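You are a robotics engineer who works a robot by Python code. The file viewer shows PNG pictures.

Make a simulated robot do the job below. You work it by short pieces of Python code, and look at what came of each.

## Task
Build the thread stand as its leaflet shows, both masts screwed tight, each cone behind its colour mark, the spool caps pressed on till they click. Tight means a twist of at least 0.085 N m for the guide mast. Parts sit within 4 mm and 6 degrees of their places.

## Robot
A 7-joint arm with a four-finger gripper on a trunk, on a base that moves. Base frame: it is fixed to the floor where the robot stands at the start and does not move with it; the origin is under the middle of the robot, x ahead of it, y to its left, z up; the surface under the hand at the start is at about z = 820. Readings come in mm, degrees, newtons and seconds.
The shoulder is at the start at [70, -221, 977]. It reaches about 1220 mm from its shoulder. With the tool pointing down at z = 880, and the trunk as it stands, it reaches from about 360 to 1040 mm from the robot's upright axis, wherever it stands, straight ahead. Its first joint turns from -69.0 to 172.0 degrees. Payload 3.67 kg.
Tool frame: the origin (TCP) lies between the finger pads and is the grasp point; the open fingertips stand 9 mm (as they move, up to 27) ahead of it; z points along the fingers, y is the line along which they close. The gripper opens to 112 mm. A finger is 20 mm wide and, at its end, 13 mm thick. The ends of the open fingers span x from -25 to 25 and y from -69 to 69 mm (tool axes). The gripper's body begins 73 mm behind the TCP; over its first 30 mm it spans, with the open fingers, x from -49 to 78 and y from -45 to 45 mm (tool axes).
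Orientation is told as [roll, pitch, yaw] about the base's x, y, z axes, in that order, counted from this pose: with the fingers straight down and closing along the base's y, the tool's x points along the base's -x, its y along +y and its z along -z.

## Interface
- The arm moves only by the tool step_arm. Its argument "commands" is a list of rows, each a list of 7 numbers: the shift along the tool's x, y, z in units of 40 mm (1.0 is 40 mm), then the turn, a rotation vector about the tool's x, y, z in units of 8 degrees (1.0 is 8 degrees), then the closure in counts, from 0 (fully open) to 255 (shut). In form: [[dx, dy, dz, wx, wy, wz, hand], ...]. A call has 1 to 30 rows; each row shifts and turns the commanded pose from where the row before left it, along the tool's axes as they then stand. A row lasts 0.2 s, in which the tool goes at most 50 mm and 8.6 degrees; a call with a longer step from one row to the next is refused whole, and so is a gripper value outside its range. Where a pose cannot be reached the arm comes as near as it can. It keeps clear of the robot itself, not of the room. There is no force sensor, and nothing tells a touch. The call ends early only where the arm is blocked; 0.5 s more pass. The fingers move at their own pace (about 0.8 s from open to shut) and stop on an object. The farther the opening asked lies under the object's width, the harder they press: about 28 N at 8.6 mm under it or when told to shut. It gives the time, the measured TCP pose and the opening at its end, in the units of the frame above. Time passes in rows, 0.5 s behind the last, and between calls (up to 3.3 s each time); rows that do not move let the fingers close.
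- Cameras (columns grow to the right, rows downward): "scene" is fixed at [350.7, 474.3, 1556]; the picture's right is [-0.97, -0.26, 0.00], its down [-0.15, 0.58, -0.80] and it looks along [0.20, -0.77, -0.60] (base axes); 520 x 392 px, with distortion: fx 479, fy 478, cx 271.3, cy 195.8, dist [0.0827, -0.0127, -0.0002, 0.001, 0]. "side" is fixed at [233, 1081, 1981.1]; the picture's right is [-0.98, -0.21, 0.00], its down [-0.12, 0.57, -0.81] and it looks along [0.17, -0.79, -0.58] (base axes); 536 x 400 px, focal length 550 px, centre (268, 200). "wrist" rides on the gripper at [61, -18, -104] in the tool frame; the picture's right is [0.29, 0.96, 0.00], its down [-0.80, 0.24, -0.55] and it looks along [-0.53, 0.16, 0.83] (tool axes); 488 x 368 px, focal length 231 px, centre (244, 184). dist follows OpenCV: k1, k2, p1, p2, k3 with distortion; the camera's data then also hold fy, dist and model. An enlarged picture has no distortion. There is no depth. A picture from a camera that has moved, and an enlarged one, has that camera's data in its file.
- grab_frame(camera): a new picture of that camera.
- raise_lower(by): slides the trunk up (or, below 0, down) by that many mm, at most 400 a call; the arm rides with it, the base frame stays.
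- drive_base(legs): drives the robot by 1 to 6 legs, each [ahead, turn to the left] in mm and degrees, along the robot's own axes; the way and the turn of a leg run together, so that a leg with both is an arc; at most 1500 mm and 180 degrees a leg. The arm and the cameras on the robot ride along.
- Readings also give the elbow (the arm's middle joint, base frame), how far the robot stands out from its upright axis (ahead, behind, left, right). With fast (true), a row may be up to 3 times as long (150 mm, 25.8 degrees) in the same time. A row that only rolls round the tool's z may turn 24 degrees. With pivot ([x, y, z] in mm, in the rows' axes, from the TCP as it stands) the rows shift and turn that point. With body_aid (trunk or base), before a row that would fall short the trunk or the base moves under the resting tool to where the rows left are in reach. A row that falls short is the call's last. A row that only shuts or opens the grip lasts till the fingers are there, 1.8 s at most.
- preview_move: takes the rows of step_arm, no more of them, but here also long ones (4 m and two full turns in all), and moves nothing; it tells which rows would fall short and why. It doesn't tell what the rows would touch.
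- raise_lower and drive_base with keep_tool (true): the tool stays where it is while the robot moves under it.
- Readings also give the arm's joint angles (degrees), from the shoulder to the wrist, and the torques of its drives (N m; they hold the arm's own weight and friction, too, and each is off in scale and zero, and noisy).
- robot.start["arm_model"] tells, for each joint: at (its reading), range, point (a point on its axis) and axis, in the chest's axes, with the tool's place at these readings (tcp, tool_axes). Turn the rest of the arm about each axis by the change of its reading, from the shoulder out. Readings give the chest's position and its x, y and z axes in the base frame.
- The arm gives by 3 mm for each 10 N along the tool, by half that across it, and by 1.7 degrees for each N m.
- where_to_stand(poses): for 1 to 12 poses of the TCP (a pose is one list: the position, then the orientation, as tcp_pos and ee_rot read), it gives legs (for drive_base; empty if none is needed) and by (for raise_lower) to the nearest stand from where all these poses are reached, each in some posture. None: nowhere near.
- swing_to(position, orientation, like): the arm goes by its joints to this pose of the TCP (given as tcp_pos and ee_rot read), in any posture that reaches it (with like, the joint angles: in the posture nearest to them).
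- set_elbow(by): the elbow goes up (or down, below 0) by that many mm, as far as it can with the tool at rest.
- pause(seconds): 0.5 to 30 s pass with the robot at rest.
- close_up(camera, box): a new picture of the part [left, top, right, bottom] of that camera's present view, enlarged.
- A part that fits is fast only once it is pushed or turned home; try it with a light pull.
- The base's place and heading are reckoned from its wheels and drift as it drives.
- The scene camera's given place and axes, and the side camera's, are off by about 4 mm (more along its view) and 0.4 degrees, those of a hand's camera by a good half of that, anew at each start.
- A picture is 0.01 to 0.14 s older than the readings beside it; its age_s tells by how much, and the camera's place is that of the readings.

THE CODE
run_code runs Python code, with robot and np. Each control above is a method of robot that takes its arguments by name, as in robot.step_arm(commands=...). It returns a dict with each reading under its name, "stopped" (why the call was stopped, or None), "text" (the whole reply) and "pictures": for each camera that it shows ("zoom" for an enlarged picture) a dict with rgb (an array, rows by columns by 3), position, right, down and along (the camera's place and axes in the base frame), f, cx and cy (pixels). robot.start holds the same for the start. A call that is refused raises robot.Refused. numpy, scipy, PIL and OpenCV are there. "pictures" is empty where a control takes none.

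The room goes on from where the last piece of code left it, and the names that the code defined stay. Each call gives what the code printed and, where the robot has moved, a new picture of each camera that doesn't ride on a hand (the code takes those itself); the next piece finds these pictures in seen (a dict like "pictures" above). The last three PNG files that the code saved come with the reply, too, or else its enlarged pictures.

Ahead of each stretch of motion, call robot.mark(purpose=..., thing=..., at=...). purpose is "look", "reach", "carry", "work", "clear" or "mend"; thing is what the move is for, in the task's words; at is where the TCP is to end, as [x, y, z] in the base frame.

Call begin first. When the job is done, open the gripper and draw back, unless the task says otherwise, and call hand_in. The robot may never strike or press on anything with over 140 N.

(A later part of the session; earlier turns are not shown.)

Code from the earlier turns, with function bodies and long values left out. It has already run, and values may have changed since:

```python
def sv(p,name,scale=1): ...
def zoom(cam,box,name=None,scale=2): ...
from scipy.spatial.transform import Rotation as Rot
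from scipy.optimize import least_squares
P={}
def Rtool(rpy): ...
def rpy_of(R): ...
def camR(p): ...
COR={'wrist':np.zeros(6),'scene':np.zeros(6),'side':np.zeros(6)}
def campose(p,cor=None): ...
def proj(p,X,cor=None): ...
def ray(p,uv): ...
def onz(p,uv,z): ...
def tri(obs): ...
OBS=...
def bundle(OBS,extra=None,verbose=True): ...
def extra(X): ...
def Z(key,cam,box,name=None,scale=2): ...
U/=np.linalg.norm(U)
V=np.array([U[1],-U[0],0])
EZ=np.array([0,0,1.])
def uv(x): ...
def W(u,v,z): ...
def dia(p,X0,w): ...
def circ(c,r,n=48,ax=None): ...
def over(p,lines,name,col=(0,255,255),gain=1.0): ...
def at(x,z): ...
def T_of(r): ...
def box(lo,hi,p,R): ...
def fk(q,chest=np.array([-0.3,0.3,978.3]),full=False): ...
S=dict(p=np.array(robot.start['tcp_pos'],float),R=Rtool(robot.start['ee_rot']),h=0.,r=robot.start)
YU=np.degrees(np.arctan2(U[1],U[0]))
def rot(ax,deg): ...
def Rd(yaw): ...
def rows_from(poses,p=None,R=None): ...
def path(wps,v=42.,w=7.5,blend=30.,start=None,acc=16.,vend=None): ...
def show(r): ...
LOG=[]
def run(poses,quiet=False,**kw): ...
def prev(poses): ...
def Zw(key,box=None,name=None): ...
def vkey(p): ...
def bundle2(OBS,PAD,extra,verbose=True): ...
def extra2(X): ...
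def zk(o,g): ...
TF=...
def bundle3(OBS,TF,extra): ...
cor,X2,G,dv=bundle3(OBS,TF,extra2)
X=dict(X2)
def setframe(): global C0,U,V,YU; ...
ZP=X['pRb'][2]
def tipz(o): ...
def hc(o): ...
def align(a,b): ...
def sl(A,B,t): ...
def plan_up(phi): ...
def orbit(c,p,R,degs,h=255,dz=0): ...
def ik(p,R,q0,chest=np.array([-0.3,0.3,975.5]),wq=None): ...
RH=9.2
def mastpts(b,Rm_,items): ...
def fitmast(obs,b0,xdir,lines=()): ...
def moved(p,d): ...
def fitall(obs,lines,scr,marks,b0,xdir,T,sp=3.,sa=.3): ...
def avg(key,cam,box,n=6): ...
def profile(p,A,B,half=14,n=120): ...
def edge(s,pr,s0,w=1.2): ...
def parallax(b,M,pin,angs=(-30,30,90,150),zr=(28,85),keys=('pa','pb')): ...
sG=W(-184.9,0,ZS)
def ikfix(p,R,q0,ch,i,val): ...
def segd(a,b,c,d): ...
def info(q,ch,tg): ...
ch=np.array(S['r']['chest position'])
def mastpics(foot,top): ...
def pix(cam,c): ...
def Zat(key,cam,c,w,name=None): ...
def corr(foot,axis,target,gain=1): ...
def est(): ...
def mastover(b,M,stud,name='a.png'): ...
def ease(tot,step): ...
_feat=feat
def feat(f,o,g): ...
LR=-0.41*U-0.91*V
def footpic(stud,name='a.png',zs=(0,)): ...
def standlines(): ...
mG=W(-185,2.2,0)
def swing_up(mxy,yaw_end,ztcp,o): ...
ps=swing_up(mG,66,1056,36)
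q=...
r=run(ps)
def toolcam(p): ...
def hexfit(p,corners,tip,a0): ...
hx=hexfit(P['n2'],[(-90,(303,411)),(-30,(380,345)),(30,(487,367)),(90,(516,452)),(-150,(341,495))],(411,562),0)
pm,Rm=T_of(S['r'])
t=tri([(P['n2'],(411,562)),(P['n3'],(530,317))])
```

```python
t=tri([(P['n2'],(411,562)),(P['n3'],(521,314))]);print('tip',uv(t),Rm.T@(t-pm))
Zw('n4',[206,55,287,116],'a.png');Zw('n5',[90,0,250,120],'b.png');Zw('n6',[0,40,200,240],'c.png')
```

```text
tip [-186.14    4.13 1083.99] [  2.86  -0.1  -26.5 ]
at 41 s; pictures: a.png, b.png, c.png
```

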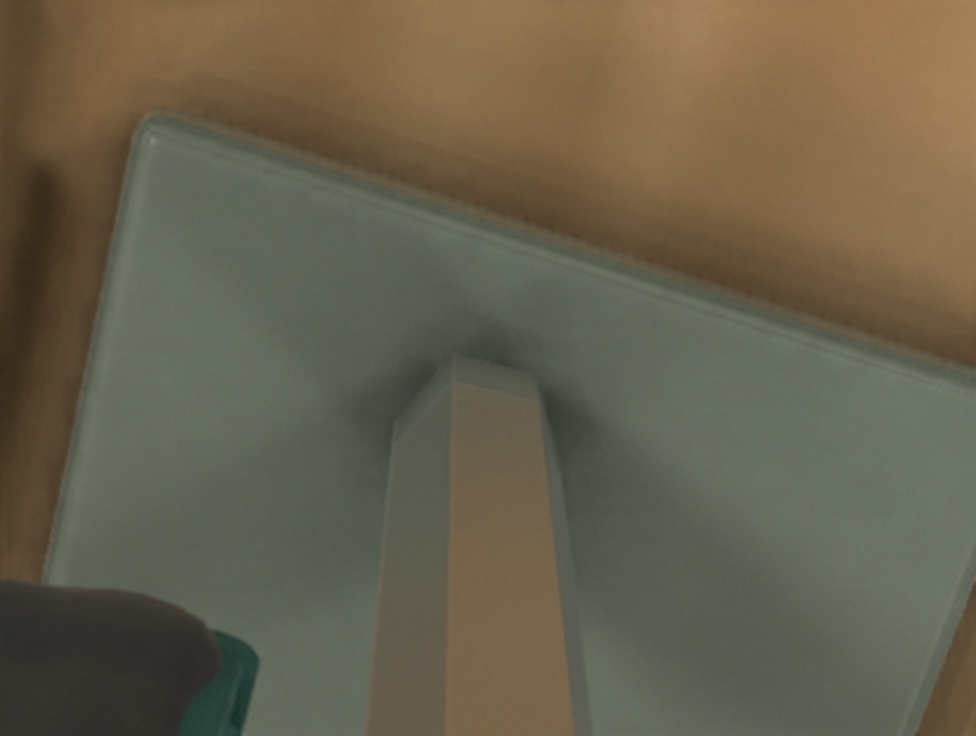

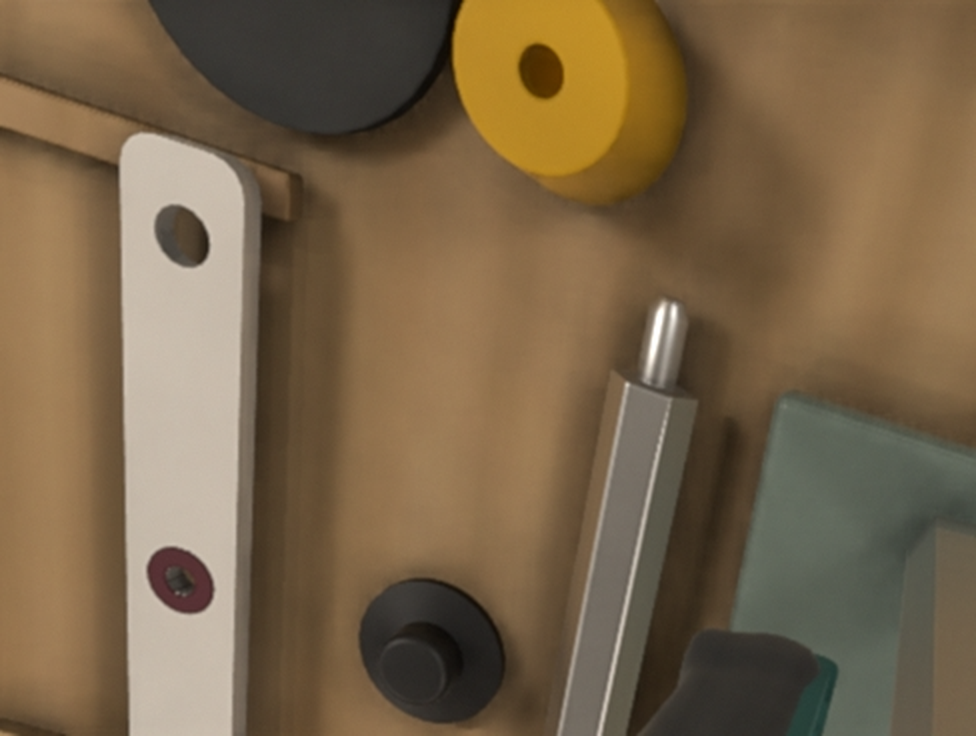

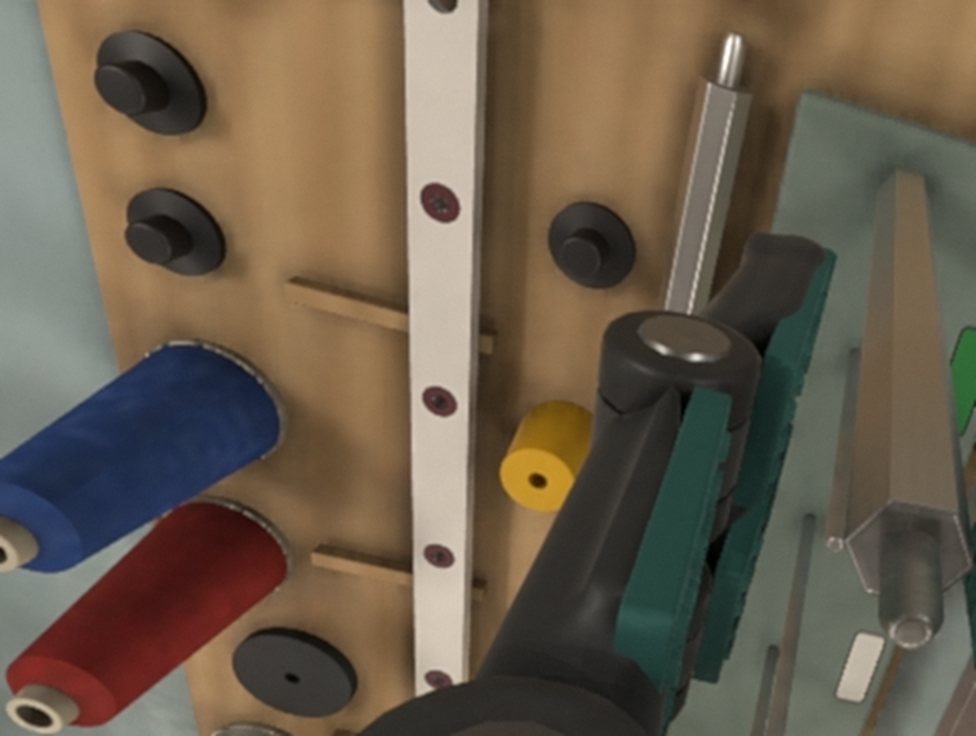

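```python
feat=_feat
OBS['n5']=dict(yB=(541,71),bh2=(182,236),e4=(180,580),cN=(413,668),Nt_p=(627,384),Nt_m=(672,396))
OBS['n6']=dict(c2=(120,87),c1=(150,239),e4=(440,203),e3=(439,401),e2=(438,555),e1=(438,679),yC=(538,481),disc3=(292,678),cN=(579,257),red=(34,716))
OBS['h1c'].pop('e4',None)
OBS['n2']=dict(tipG=(411,562));OBS['n3']=dict(tipG=(530,317))
P['n3']['T']=T_of(S['r'])
TF2=TF+[('n3',36.1,('K',-1,-1),(309,350),1.5),('n3',36.1,('K',-1,1),(612,437),1.5),('n3',0,('B',-1,1),(645,138),1.5),('n3',0,('2',-1,1),(738,92),1.5),('n3',0,('2',1,1),(833,30),1.5)]
import inspect
cor,X3,G3,dv=bundle3(OBS,TF2,extra2)
for n in ['tipG','disc1','yB','pRt','pGt','Nt_m','Nt_p','Nh_m','Nh_p','bh2','e1','e4','cN']: print(n,uv(X3[n]),uv(X3[n])-uv(X.get(n,X3[n])))
d_=dv[vkey(P['n2'])];print('tip in tool',(Rot.from_rotvec(np.radians(d_[3:])).as_matrix()@Rm).T@(X3['tipG']-pm-d_[:3]))
q=toolcam(P['n4'])
for z in (205,209):
    print([onz(q,u,z) for u in [(453,354),(536,373)]])
```

```text
{'wrist': array([ 0.87, -2.88, -1.6 ,  0.15, -0.39, -0.19]), 'scene': array([-1.28,  4.77,  6.84,  0.41, -0.16,  0.05]), 'side': array([-0.74,  5.06,  2.4 , -0.21,  0.1 , -0.01])} rms 0.8193032953568754
[(('n3', 'tipG'), 6.5), (('n3', ('K', -1, -1)), -3.4), (('f0a', ('K', 1, -1)), -3.2), (('n6', 'c1'), 3.0), (('f0b', ('i', -1, 1)), -2.8), (np.int64(24), 2.6), (('f0b', ('o', 1, 1)), -2.5), (('f0b', ('K', 1, 1)), -2.4)]
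[array([-0.46,  0.76,  0.1 ,  0.03, -0.08,  0.03]), array([ 1.03, -0.78, -0.04,  0.08,  0.09,  0.  ]), array([-0.27, -0.04,  0.08,  0.03,  0.08,  0.09])]
{'xo': 24.8, 'xi': 5.0, 'dp': 0.1, 'Lt': 48.0, 'xb': 26.4, 'yb': 28.1, 'zb': -76.7, 'xk': 26.3, 'dk': 13.4, 'L': 55.3, 'xs': 19.1, 'ys': 40.9, 'z1': -128.2, 'z2': -86.1} [(112, 8.1), (80, 20.5), (70, 22.8), (58, 24.8), (42, 26.3), (30, 26.6), (16, 26.2), (0, 24.6)]
tipG [-185.99    2.5  1084.01] [0. 0. 0.]
disc1 [141.01  92.58 837.59] [-0.48  0.36  0.03]
yB [-243.19   93.06  865.5 ] [0.03 0.48 0.02]
pRt [119.64   0.48 976.16] [-0.38  0.47 -0.02]
pGt [-120.34    0.66  976.04] [-0.27  0.65 -0.08]
Nt_m [-197.92   65.24  845.2 ] [-0.21  0.6  -0.03]
Nt_p [-197.83   74.21  845.73] [-0.11  0.54  0.06]
Nh_m [ 21.66  72.44 846.4 ] [-0.37  0.45  0.01]
Nh_p [ 21.78  81.66 845.74] [-0.37  0.43  0.04]
bh2 [-198.04  158.78  846.87] [-4.3   2.99 -2.86]
e1 [106.89 158.63 846.65] [-0.37  0.28  0.04]
e4 [-133.03  158.88  846.77] [-0.29  0.28 -0.09]
cN [-128.7   109.6   848.06] [-0.53  0.48 -0.24]
tip in tool [  3.18   0.77 -26.41]
[array([ 11.43,  -5.36, 205.  ]), array([ 12.16,   3.39, 205.  ])]
[array([ 10.74,  -5.19, 209.  ]), array([ 11.47,   3.68, 209.  ])]
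at 41 s; pictures: none, as the robot has not moved
```

```python
def footview(c,key='q1',n=3):
    x,y=pix('scene',at(c,ZP+9));return avg(key,'scene',[x-10,y-7.5,x+10,y+7.5],n)
footview(mG,'v0')
p1=S['p']+S['R']@[3.2,0.4,0];R1=rot(EZ,3)@S['R']
robot.mark(purpose='reach',thing='guide mast',at=[float(v) for v in p1])
run([(S['p']*.5+p1*.5,sl(S['R'],R1,.5),hc(30)),(p1,R1,hc(24)),(p1,R1,hc(18)),(p1,R1,255)])
def spin(deg,dz=0,h=255,step=21):
    a=ease(deg,step);return [(S['p']+dz*EZ*d/deg,rot(EZ,d)@S['R'],h) for d in a]
ps=spin(-180,-1.2)
robot.mark(purpose='work',thing='guide mast',at=[float(v) for v in ps[-1][0]])
run(ps)
footview(mG,'v1');over(P['v0'],[],'a.png',gain=1.6);over(P['v1'],[],'b.png',gain=1.6);Zw('n2',[180,120,340,240],'c.png')
```

```text
t 42.1 uvz [-185.37    3.48 1057.4 ] rpy [0.1, -0.3, 68.9] open 12.2 err [2.83 1.67 1.4 ] aerr [ 0.32 -0.01 -0.1 ] 
 q [168.0, 0.6, -64.5, 114.8, 12.3, -60.4, -139.1] tq [20.28, -18.87, -5.12, -18.62, -0.78, 1.66, 0.28] chest z 981.9 stop None
t 44.7 uvz [-185.28    3.44 1057.  ] rpy [0.2, 0.5, -110.9] open 12.1 err [2.92 1.63 2.2 ] aerr [ 0.4  -0.37  0.1 ] 
 q [125.1, -5.6, -99.9, 114.9, 53.0, -86.8, -0.3] tq [36.68, -8.12, -16.59, -14.23, 0.57, 2.0, 0.17] chest z 981.5 stop None
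at 45 s; pictures: scene, side, a.png, b.png, c.png
```

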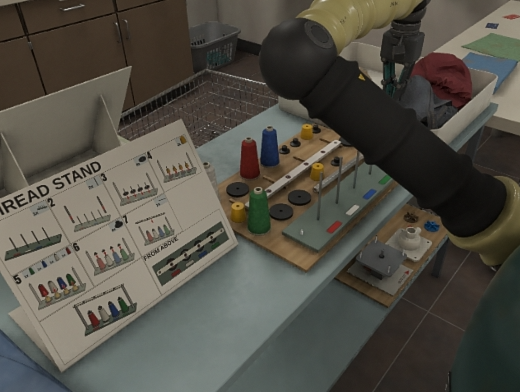

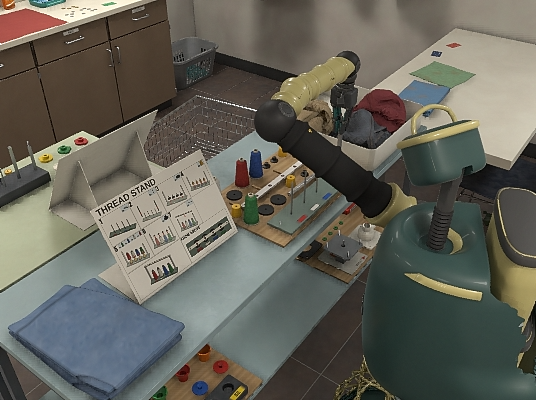

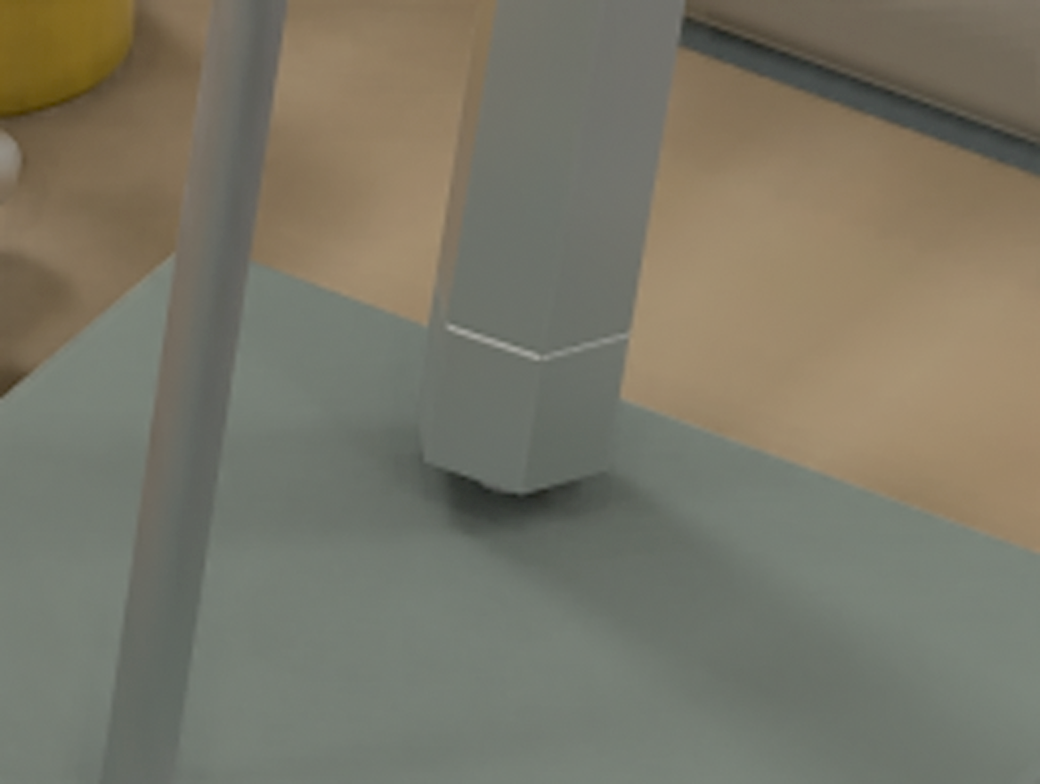

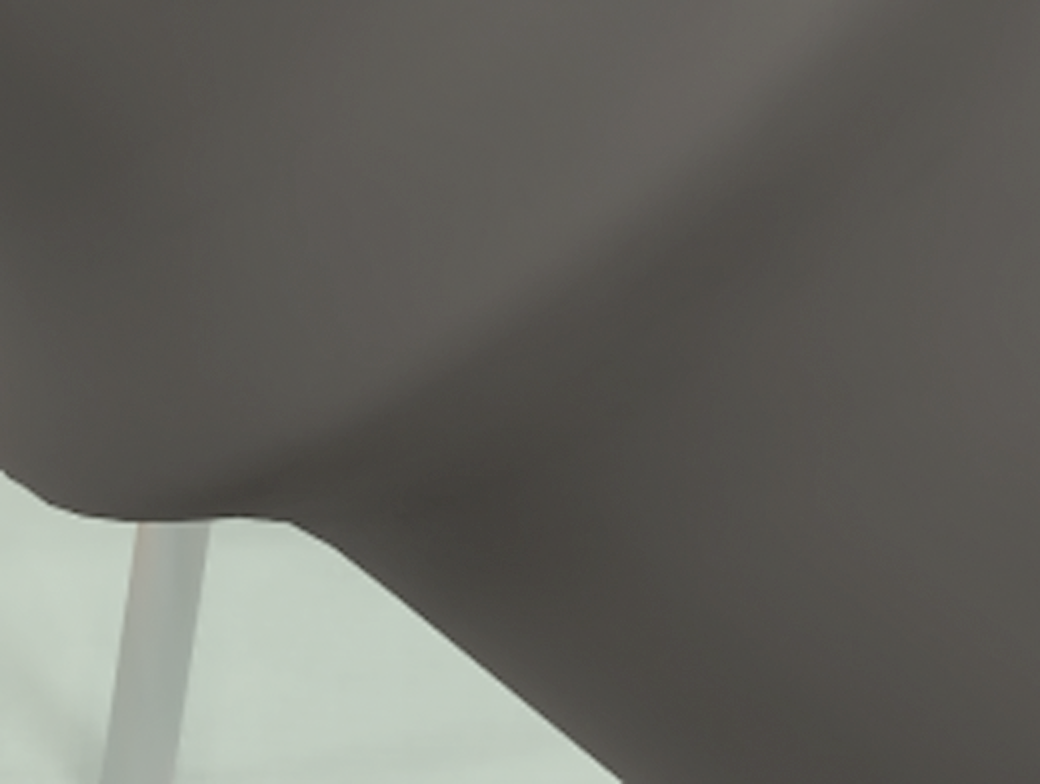

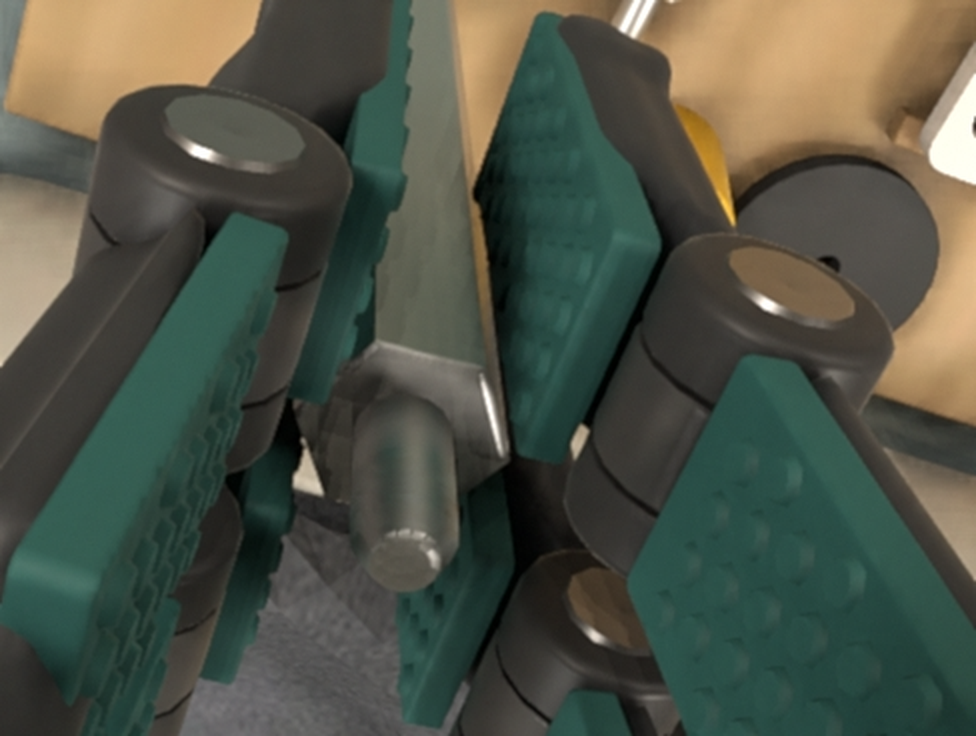

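```python
print(uv(np.array(S['r']['elbow'])))
q=toolcam(P['n2']);o=12.2
L=[np.array([[sx*x,sy*o/2,z] for x,z in [(5,-17),(25,-17),(25,tipz(o)),(5,tipz(o)),(5,-17)]]) for sx in (1,-1) for sy in (1,-1)]
L+=[np.array([[9.1*np.cos(np.radians(a)),9.1*np.sin(np.radians(a)),-9] for a in range(30,391,60)]),np.array([0,0,-25.2])]+[feat(('K',1,s),o,G) for s in (1,-1)]
over(q,L,'a.png',gain=1.3)
hx=hexfit(P['n2'],[(-90,(296,408)),(-30,(376,344)),(30,(481,368)),(90,(508,458))],(404,560),0)
Zw('n4',[206,55,287,116],'b.png');Zw('n1',None,'c.png')
```

```text
[ 290.64  -52.17 1287.4 ]
mast in tool x,y,z,turn [ 0.05  1.15 -6.44 -1.6 ] [ 1.  1. -1. -1.  2.  1. -1. -1. -1.  0.]
at 45 s; pictures: a.png, b.png, c.png
```

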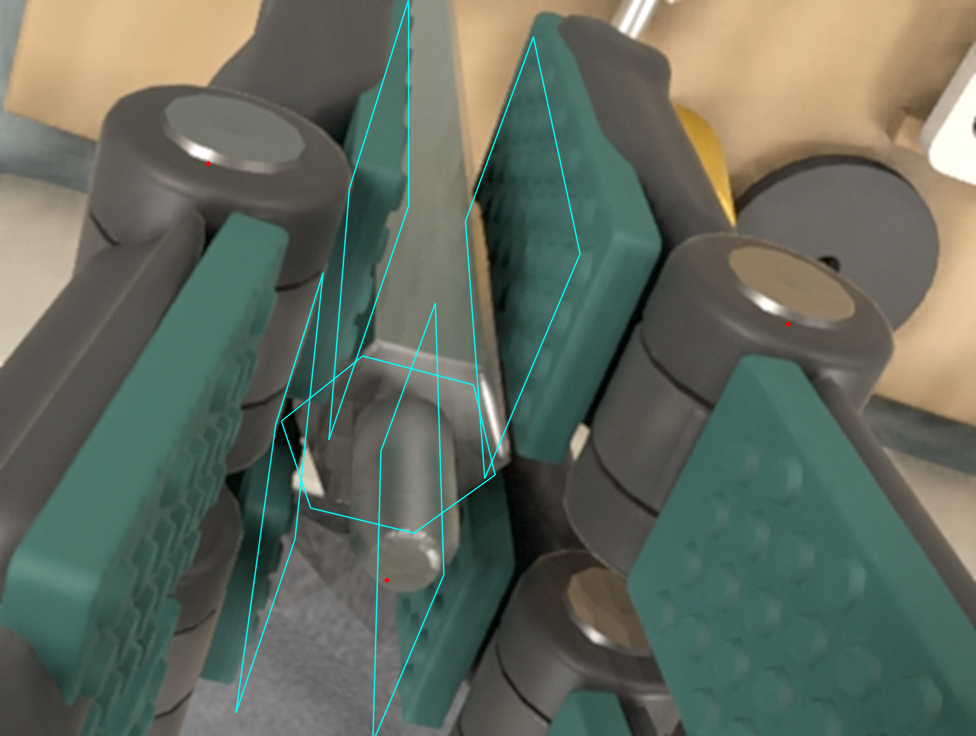

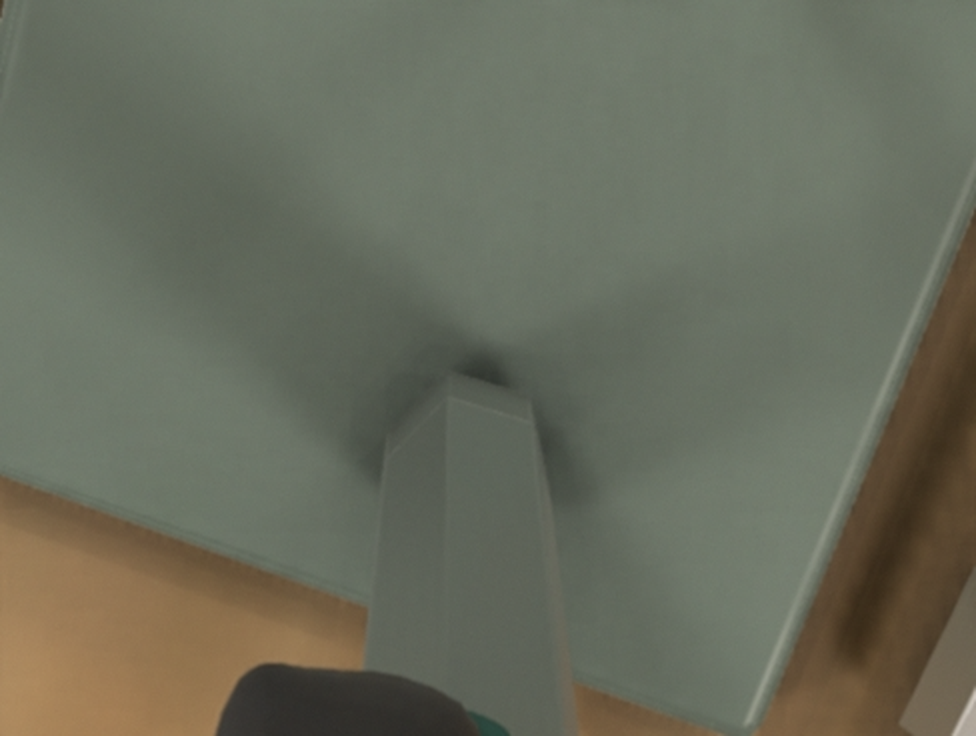

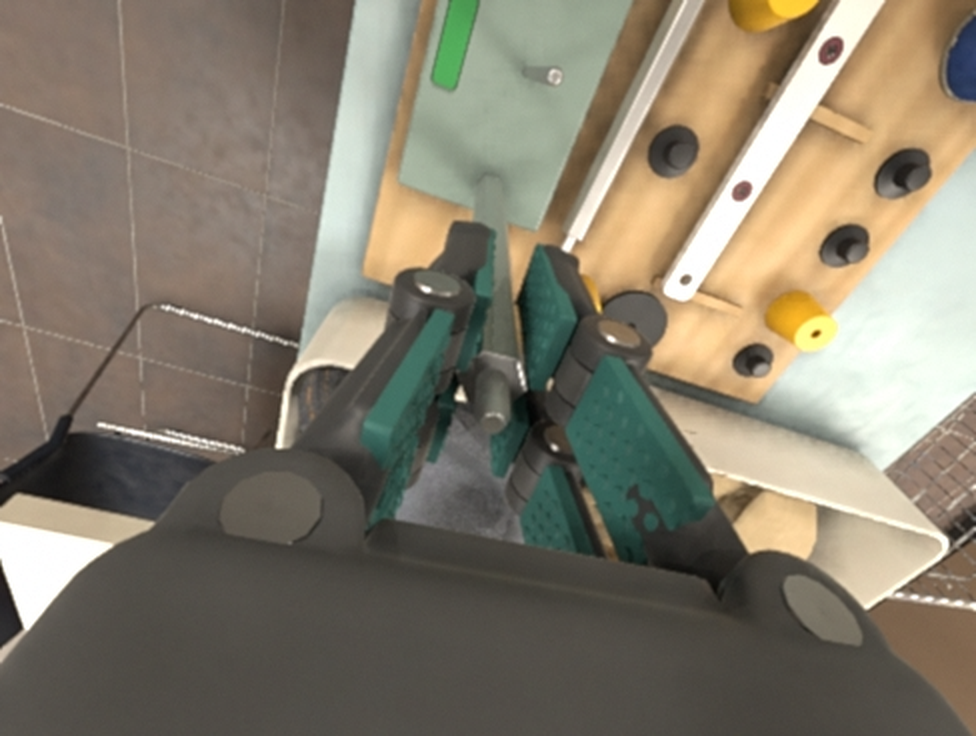

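```python
OBS.pop('n2');OBS.pop('n3')
def kn(k,u,s,o):
    q=toolcam(P[k]);org,d=ray(q,u);m=feat(('K',1,s),o,G);t=(m[0]-org[0])/d[0];print(k,o,'px err',proj(q,m)-u,'at x=%.1f'%m[0],(org+t*d)[1:],'model',m[1:])
kn('n6',(684,337),-1,36.1);kn('m3',(265,229),-1,33.9);kn('m3',(799,377),1,33.9);kn('m3',(345,252),-1,17.8);kn('m3',(732,361),1,17.8);kn('n2',(234,133),-1,12.2);kn('n2',(792,287),1,12.2);kn('h1a',(229,668),-1,42.3);kn('h1b',(421,513),1,42.3)
print(P['n2']['age_s'],P['n2']['f'],P['n2']['cx'],P['n2']['cy'])
for k in ['f0a','h1a','m3','n6','n2']:
    q=toolcam(P[k]);print(k,q['position'],q['along'],q['right'])
```

```text
n6 36.1 px err [-11.09  24.46] at x=26.6 [-31.73 -15.24] model [-31.42 -21.82]
m3 33.9 px err [-4.06 16.93] at x=26.6 [-30.81 -17.38] model [-30.32 -21.76]
m3 33.9 px err [-4.23 16.67] at x=26.6 [ 32.57 -16.95] model [ 30.32 -21.76]
m3 17.8 px err [-7.03 16.31] at x=26.6 [-22.11 -17.54] model [-22.27 -22.02]
m3 17.8 px err [-1.49 15.87] at x=26.6 [ 23.66 -17.72] model [ 22.27 -22.02]
n2 12.2 px err [-25.6   30.69] at x=26.6 [-18.44 -16.94] model [-19.47 -22.38]
n2 12.2 px err [-3.61 37.34] at x=26.6 [ 21.2  -16.48] model [ 19.47 -22.38]
h1a 42.3 px err [0.37 4.05] at x=26.6 [-34.68 -21.54] model [-34.52 -22.1 ]
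h1b 42.3 px err [4.79 5.61] at x=26.6 [ 34.38 -21.08] model [ 34.52 -22.1 ]
0.029 703.6 195.2 196.2
f0a [  58.7  -18.1 -105. ] [-0.53  0.16  0.83] [ 0.29  0.96 -0.  ]
h1a [  59.46  -19.26 -103.56] [-0.53  0.16  0.83] [ 0.29  0.96 -0.  ]
m3 [  60.72  -19.2  -103.75] [-0.53  0.16  0.83] [ 0.29  0.96 -0.  ]
n6 [  61.58  -18.58 -102.73] [-0.53  0.16  0.83] [ 0.29  0.96 -0.  ]
n2 [  60.99  -18.31 -102.14] [-0.53  0.16  0.83] [0.29 0.96 0.  ]
at 45 s; pictures: none, as the robot has not moved
```

```python
CM=np.array([61,-18,-104.])
seen_=set()
for k,p in P.items():
    if p['cam']!='wrist' or 'T' not in p or vkey(p) in seen_: continue
    seen_.add(vkey(p));c,R=p['T'];Rc=camR(p)
    lg=[l for l in LOG if np.allclose(l[3]['tcp_pos'],c)]
    cp,cR=(lg[-1][0],lg[-1][1]) if lg else T_of(robot.start)
    if 'RC0' not in globals(): RC0=R.T@Rc
    Rt=Rc@RC0.T;tc=p['position']-Rt@CM
    qq=(lg[-1][3] if lg else robot.start)
    fkp,fkR=fk(np.array(qq['joint angles']),np.zeros(3));fkp=np.array(qq['chest position'])+np.array(qq['chest axes']).T@fkp
    print(k,'read-cmd',c-cp,'cam-cmd',tc-cp,'fk-cmd',fkp-cp,'rot read',np.degrees(Rot.from_matrix(R@cR.T).as_rotvec()),'rot cam',np.degrees(Rot.from_matrix(Rt@cR.T).as_rotvec()))
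E=np.array([np.array(l[3]['tcp_pos'])-l[0] for l in LOG]);print(E)
```

```text
w1 read-cmd [0. 0. 0.] cam-cmd [ 2.3 -0.1  1. ] fk-cmd [0.99 1.05 2.54] rot read [0. 0. 0.] rot cam [0. 0. 0.]
h1 read-cmd [ 0.5  -0.74 -0.  ] cam-cmd [ 2.21  0.19 -0.15] fk-cmd [-0.02 -0.59  0.49] rot read [ 0.21  0.23 -0.23] rot cam [ 0.2   0.26 -0.19]
h2 read-cmd [ 1.12 -0.59  1.51] cam-cmd [2.26 0.16 1.28] fk-cmd [1.18 0.37 3.38] rot read [-0.05  0.13 -0.15] rot cam [ 0.02  0.07 -0.21]
h3 read-cmd [ 1.52 -0.49  1.31] cam-cmd [1.45 0.79 2.65] fk-cmd [ 1.08 -0.02  2.15] rot read [ 0.35  0.06 -0.23] rot cam [ 0.08  0.07 -0.06]
h4 read-cmd [1.89 1.54 1.78] cam-cmd [0.51 0.45 2.01] fk-cmd [2.18 1.85 2.65] rot read [ 0.42 -0.25  0.03] rot cam [ 0.33 -0.06 -0.02]
m3 read-cmd [1.38 1.1  2.07] cam-cmd [ 1.01 -0.02  2.12] fk-cmd [ 2.34 -0.14  2.48] rot read [ 0.02  0.04 -0.02] rot cam [0.12 0.26 0.02]
m5 read-cmd [0.72 0.45 3.27] cam-cmd [ 0.12 -1.19  2.23] fk-cmd [ 0.99 -0.69  3.33] rot read [ 0.07  0.14 -0.01] rot cam [0.09 0.27 0.12]
m6 read-cmd [1.25 0.29 1.87] cam-cmd [1.39 1.3  1.02] fk-cmd [ 1.35 -0.5   2.97] rot read [ 0.1   0.25 -0.11] rot cam [ 0.1   0.26 -0.02]
n1 read-cmd [2.68 2.   2.2 ] cam-cmd [2.27 2.28 0.24] fk-cmd [2.9  1.09 2.07] rot read [ 0.4  -0.37  0.1 ] rot cam [ 0.49 -0.19  0.26]
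n5 read-cmd [2.32 0.84 1.5 ] cam-cmd [ 2.44 -0.04  0.15] fk-cmd [ 2.51 -0.71  1.37] rot read [0.04 0.09 0.1 ] rot cam [-0.03  0.12  0.22]
[[ 0.5  -0.74 -0.  ]
 [ 1.12 -0.59  1.51]
 [ 1.52 -0.49  1.31]
 [ 1.89  1.54  1.78]
 [ 0.69 -0.22  1.48]
 [-0.21 -0.92  1.48]
 [ 0.43 -0.93  0.97]
 [ 1.29  1.17  1.86]
 [ 2.67  0.41  1.59]
 [ 2.77  1.91  4.09]
 [ 3.13  1.03  3.39]
 [ 0.72  0.45  3.27]
 [ 0.94  1.    2.37]
 [ 0.46  0.59  4.47]
 [ 1.25  0.29  1.87]
 [ 2.91 -1.61  1.97]
 [ 1.38  1.1   2.07]
 [ 2.32  0.84  1.5 ]
 [ 2.68  1.9   1.4 ]
 [ 2.68  2.    2.2 ]]
at 45 s; pictures: none, as the robot has not moved
```

```python
OFF=np.array([1.4,0.1,1.6])
_r=[Rot.from_matrix(p['T'][1].T@camR(p)) for k,p in P.items() if p['cam']=='wrist' and 'T' in p and k in ('w1','h1','h2','h3','h4','m3','m5','m6','n1','n5')]
RC=Rot.concatenate(_r).mean().as_matrix()
def Test(p,wc=1.):
    c,R=p['T0'];lg=[l for l in LOG if np.allclose(l[3]['tcp_pos'],c)]
    cp,cR=(lg[-1][0],lg[-1][1]) if lg else ((S['p'],S['R']) if LOG and not np.allclose(c,robot.start['tcp_pos']) else T_of(robot.start))
    Rt=camR(p['raw'])@RC.T;tc=p['raw']['position']-Rt@CM
    return (c+tc+wc*(cp+OFF))/(2+wc),Rot.from_matrix([R,Rt,cR]).mean([1,1,wc]).as_matrix()
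def norm_w(p,wc=1.):
    if 'raw' not in p: p['raw']={k:np.array(p[k]) for k in ('position','right','down','along')};p['T0']=p['T']
    c,R=Test(p,wc);p['T']=(c,R);p['position']=c+R@CM;Q=R@RC;p['right'],p['down'],p['along']=Q[:,0],Q[:,1],Q[:,2]
for k,p in P.items():
    if p['cam']=='wrist': norm_w(p,0. if k in('n1','n2','n4') else 1.)
for k,w in dict(g1='w1',g2='w1',h1t='h1',h1u='h1',h1s='h1',n3='n5').items(): P[k]['T']=P[w]['T']
_Zw=Zw
def Zw(key,box=None,name=None,wc=1.):
    p=_Zw(key,box,name);norm_w(p,wc);return p
Zw('o1',[290,0,488,149],'a.png',0);Zw('o2',[300,110,460,231],'b.png',0)
```

```text
at 45 s; pictures: a.png, b.png
```

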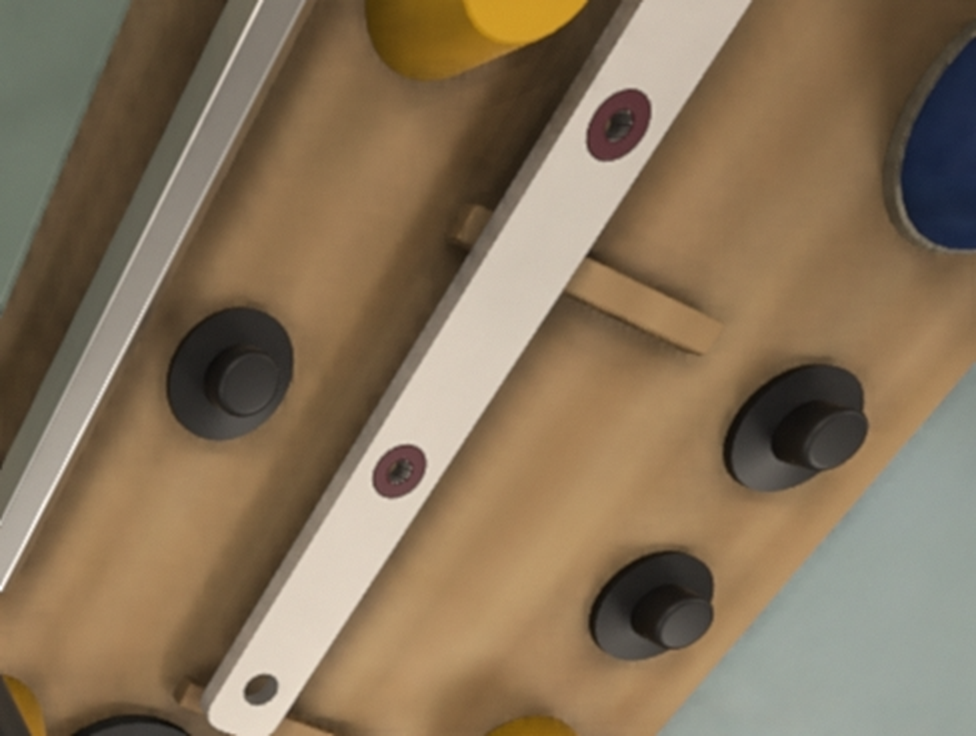

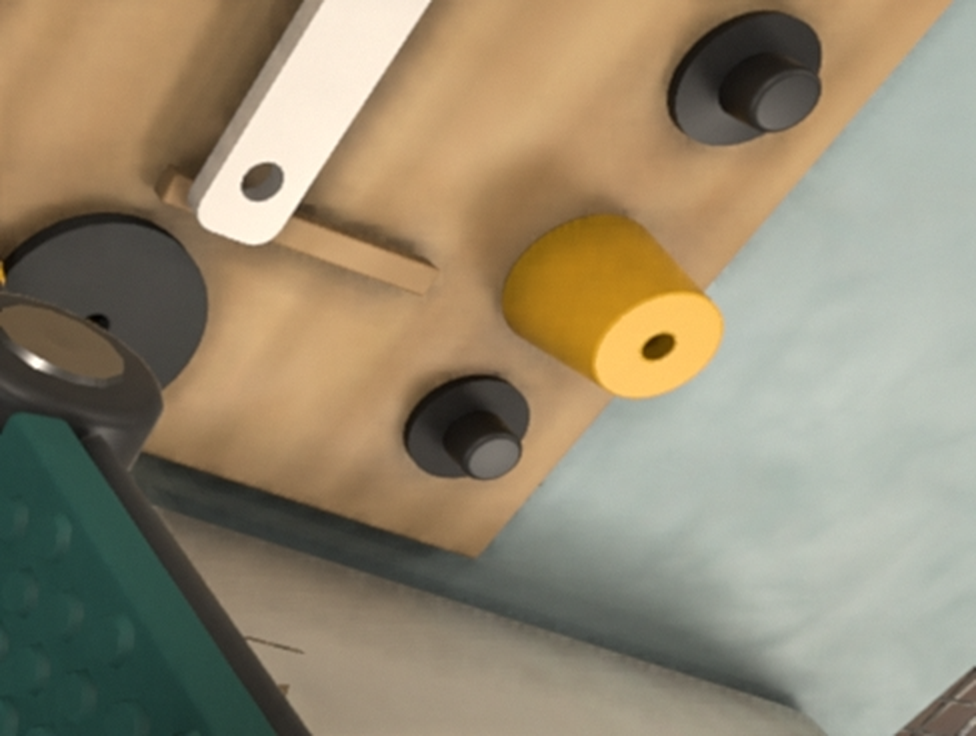

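```python
OBS['o1']=dict(e3=(619,124),e4=(399,471),bh2=(260,689),cN=(248,381),c1=(835,439),c2=(687,622))
OBS['o2']=dict(bh2=(262,181),c2=(786,99),yD=(658,346),c3=(494,456))
TF3=TF2+[('n6',36.1,('K',1,-1),(684,337),3),('m3',33.9,('K',1,-1),(265,229),3),('m3',33.9,('K',1,1),(799,377),3)]
cor,X3,G3,dv=bundle3(OBS,TF3,extra2)
for n in ['disc1','yB','pRt','pGt','Nt_m','Nt_p','Nh_m','Nh_p','bh2','e1','e4','cN','c3','blue']: print(n,uv(X3[n]),uv(X3[n])-uv(X.get(n,X3[n])))
```

```text
{'wrist': array([-0.87, -1.47, -1.22,  0.07, -0.19, -0.11]), 'scene': array([-0.29,  2.71,  4.15,  0.31, -0.22, -0.02]), 'side': array([ 0.65,  2.03, -0.78, -0.29,  0.05, -0.09])} rms 0.5472011088408534
[(('n6', 'c1'), 3.3), (('o1', 'cN'), 2.4), (('w3', 'c1'), 1.8), (('w3', 'blue'), 1.7), (('f0a', ('i', -1, -1)), 1.6), (('n6', 'c1'), -1.6), (('n6', 'c2'), 1.5), (('n5', 'cN'), 1.4)]
[array([ 0.23, -0.19,  0.18, -0.01, -0.06, -0.03]), array([-0.29, -0.02,  0.32, -0.02,  0.01,  0.04]), array([-0.,  0., -0., -0.,  0., -0.]), array([ 0.4 ,  0.07, -0.1 , -0.  , -0.03, -0.  ]), array([-0.31,  0.1 , -0.32, -0.02,  0.03, -0.  ])]
{'xo': 24.8, 'xi': 5.2, 'dp': 0.4, 'Lt': 48.6, 'xb': 26.4, 'yb': 28.0, 'zb': -77.8, 'xk': 26.3, 'dk': 13.1, 'L': 55.8, 'xs': 19.1, 'ys': 40.7, 'z1': -129.1, 'z2': -86.9} [(112, 8.5), (80, 20.6), (70, 22.8), (58, 24.8), (42, 26.2), (30, 26.6), (16, 26.2), (0, 24.6)]
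disc1 [141.78  92.31 838.38] [0.29 0.09 0.82]
yB [-242.25   93.1   866.37] [0.98 0.51 0.89]
pRt [120.02   0.32 977.19] [0.   0.31 1.01]
pGt [-119.99    0.71  977.04] [0.09 0.7  0.92]
Nt_m [-197.01   65.24  846.15] [0.7  0.6  0.92]
Nt_p [-196.91   74.21  846.61] [0.8  0.54 0.94]
Nh_m [ 22.31  72.29 847.2 ] [0.28 0.3  0.81]
Nh_p [ 22.44  81.5  846.59] [0.29 0.27 0.89]
bh2 [-197.13  158.82  847.61] [-3.39  3.03 -2.12]
e1 [107.76 158.48 847.39] [0.5  0.14 0.78]
e4 [-132.14  158.87  847.53] [0.59 0.26 0.67]
cN [-127.67  109.46  848.87] [0.5  0.34 0.56]
c3 [-242.83  259.88  848.95] [1.28 0.62 0.59]
blue [-14.96 255.5  941.49] [0.61 0.49 0.45]
at 45 s; pictures: none, as the robot has not moved
```

```python
COR.update(cor);G=G3;Xb=X;X=dict(X3);setframe()
ZB=X['disc1'][2]-7;ZP=X['pRb'][2];ZS=ZP+12;print(ZB,ZP,X['pRt'][2],YU)
X['disc4']=onz(P['h3s'],(829,481),ZB+7);X['yA']=onz(P['s4'],(413,486),X['yB'][2]);X['green']=onz(P['s4'],(590,341),X['blue'][2]);X['white']=onz(P['s4'],(136,120),X['blue'][2]);X['bh1']=onz(P['w3'],(797,440),X['e1'][2])
cs=[(-90,(303,411)),(-30,(380,345)),(30,(487,367)),(90,(516,452)),(-150,(341,495))]
hexfit(P['n2'],cs,(411,562),0);hexfit(P['n2'],[(-90,(296,408)),(-30,(376,344)),(30,(481,368)),(90,(508,458))],(404,560),0)
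q=toolcam(P['n2']);o_,d_=ray(q,(404,560));tp=o_-d_*o_[0]/d_[0];print('tip at x=0',tp)
T=P['n2']['T'];dd=dv[vkey(P['o1'])];print('tool',uv(T[0]+dd[:3]),'cmd',uv(S['p']+OFF),'tip z',T[0][2]+dd[2]-tp[2],'foot',T[0][2]+dd[2]-tp[2]-236)
old=dict(P['n5']);old.update({k:P['n2'][k] for k in ('f','cx','cy')});t=tri([(old,(411,562)),(P['n3'],(530,317))]);print('before tip',uv(t),'foot',t[2]-236)
f=lambda x:np.concatenate([proj(P['v0'],mastpts(np.array([t[0]+x[0]*LR[0],t[1]+x[0]*LR[1],x[1]]),rot(EZ,x[2]),[(a,z,RH)]))[0]-u for a,z,u in [(30,13.6,(446,326)),(90,13.6,(541,358)),(150,13.6,(630,335)),(30,0,(425,460)),(90,0,(521,493)),(150,0,(609,470))]])
s=least_squares(f,[0,849,6]);print(s.x,np.round(s.fun))
print('green pin now',uv(onz(P['n1'],(554,76),X['pGt'][2])),'scene',uv(onz(P['t1'],(505,134),X['pGt'][2])))
```

```text
831.3813910802886 845.358216129788 977.1907718976167 65.97590832942346
mast in tool x,y,z,turn [-1.88  1.39 -8.46 -3.78] [ 1.  2. -1. -0.  1. -1. -0.  1. -2.  1.  2. -2.]
mast in tool x,y,z,turn [-1.93  0.7  -8.68 -1.31] [ 1.  1. -1. -1.  2.  1. -1. -1. -0.  0.]
tip at x=0 [  0.     0.13 -27.2 ]
tool [-185.43    2.68 1056.25] cmd [-187.57    2.23 1056.4 ] tip z 1083.4505413912868 foot 847.4505413912868
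before tip [-184.6     2.9  1085.33] foot 849.3282268019516
[  0.58 849.65   9.27] [-2. -0.  1.  1.  2.  0. -2. -1. -0.  0.  1. -1.]
green pin now [-119.85    1.32  977.04] scene [-119.55    2.12  977.04]
at 45 s; pictures: none, as the robot has not moved
```

```python
ps=spin(-100,-1.2);n=len(ps);ps=[(p+(2.1*U+.4*V)*min(1,(i+1)/2),R,h) for i,(p,R,h) in enumerate(ps)]
prev(ps)
robot.mark(purpose='work',thing='guide mast',at=[float(v) for v in ps[-1][0]])
r=run(ps);print(uv(np.array(r['elbow'])))
Zw('n2',[180,120,340,240],'a.png',0);Zw('n4',[206,55,287,116],'b.png',0);Zw('n1',None,'c.png',0)
```

```text
every row is in reach
t 46.4 uvz [-184.87    1.89 1056.4 ] rpy [-0.1, -0.1, 149.0] open 12.1 err [1.26 0.5  2.8 ] aerr [ 0.14  0.03 -0.  ] 
 q [113.1, -2.7, -109.7, 115.0, 60.1, -97.7, 92.6] tq [38.08, -8.1, -13.78, -8.84, 0.02, 0.17, 0.26] chest z 980.0 stop None
[ 290.54    5.89 1196.7 ]
at 46 s; pictures: scene, side, a.png, b.png, c.png
```

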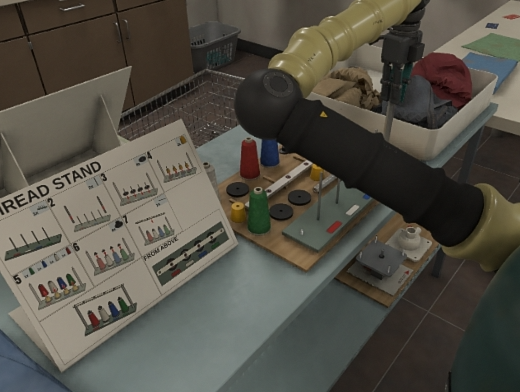

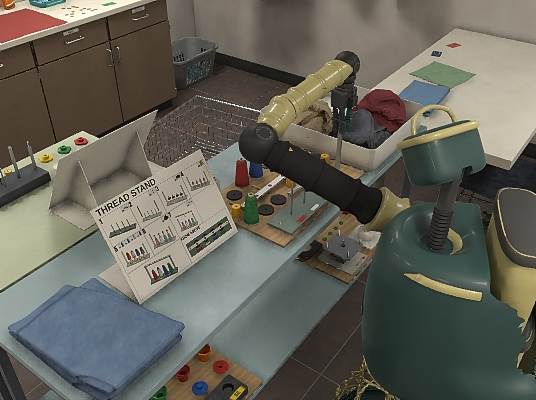

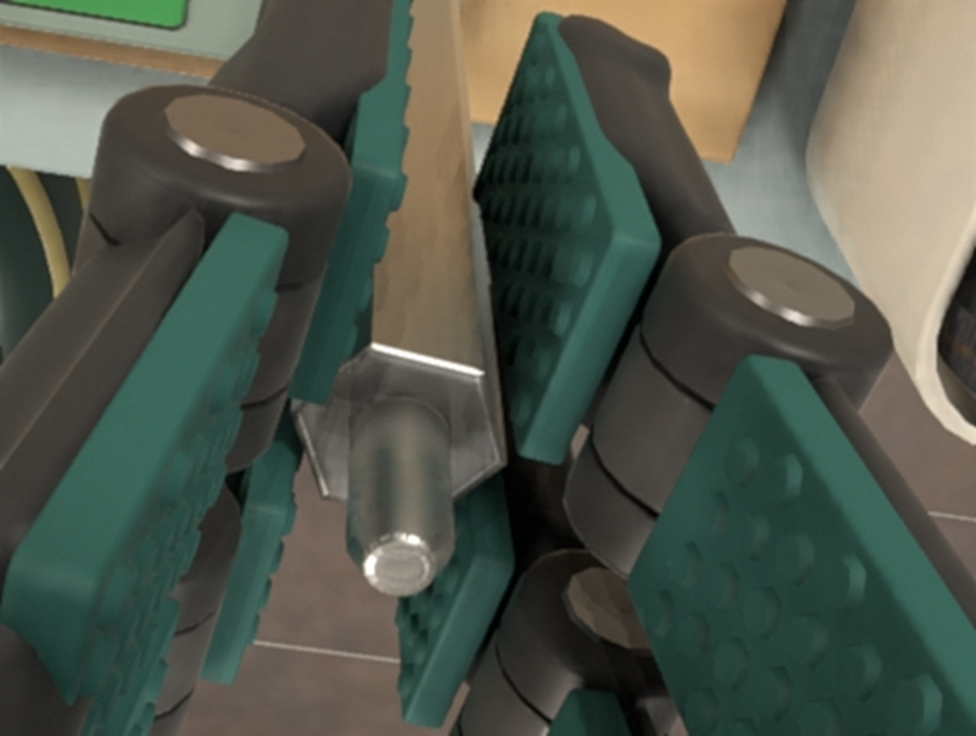

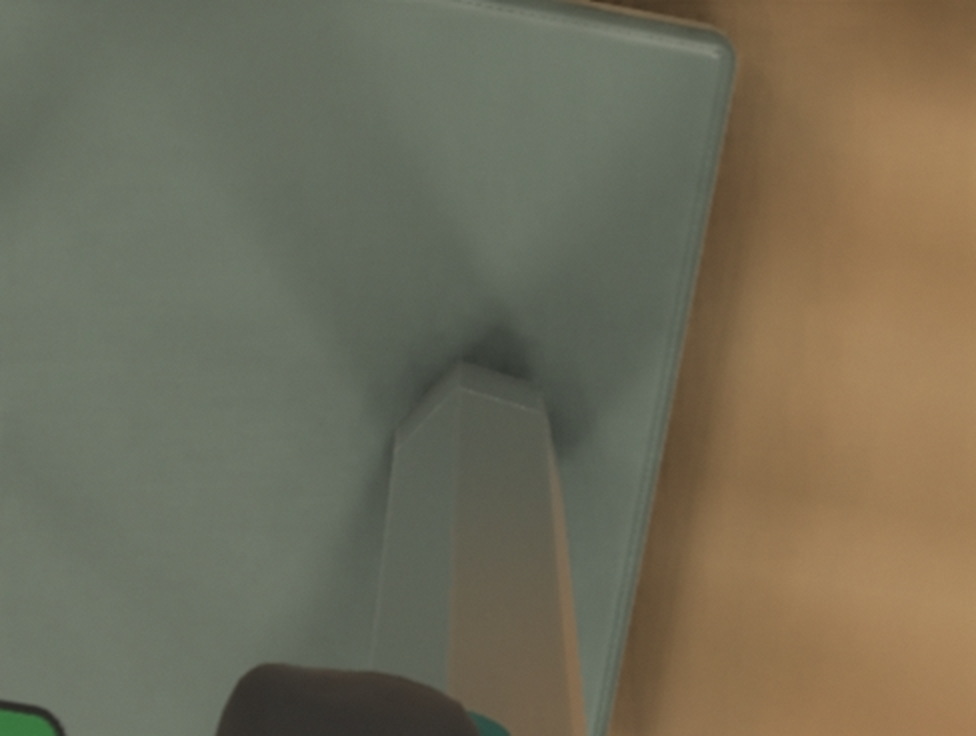

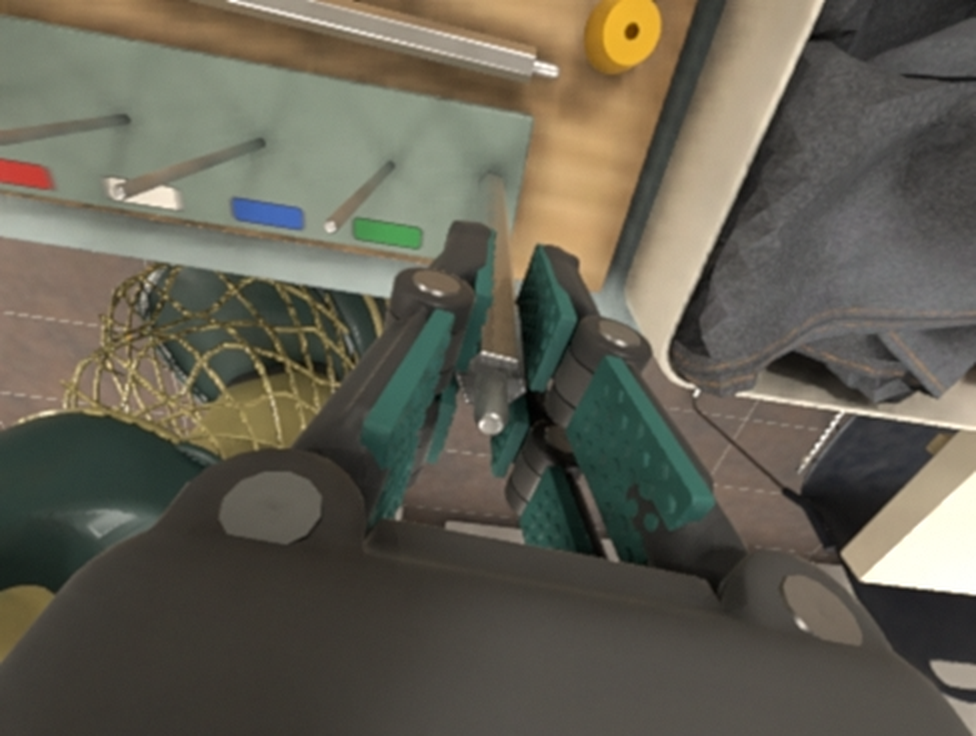

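```python
Zat('n7','scene',at(mG,1070),40,'a.png');Zat('n8','side',at(mG,900),30,'b.png')
```

```text
at 46 s; pictures: a.png, b.png
```

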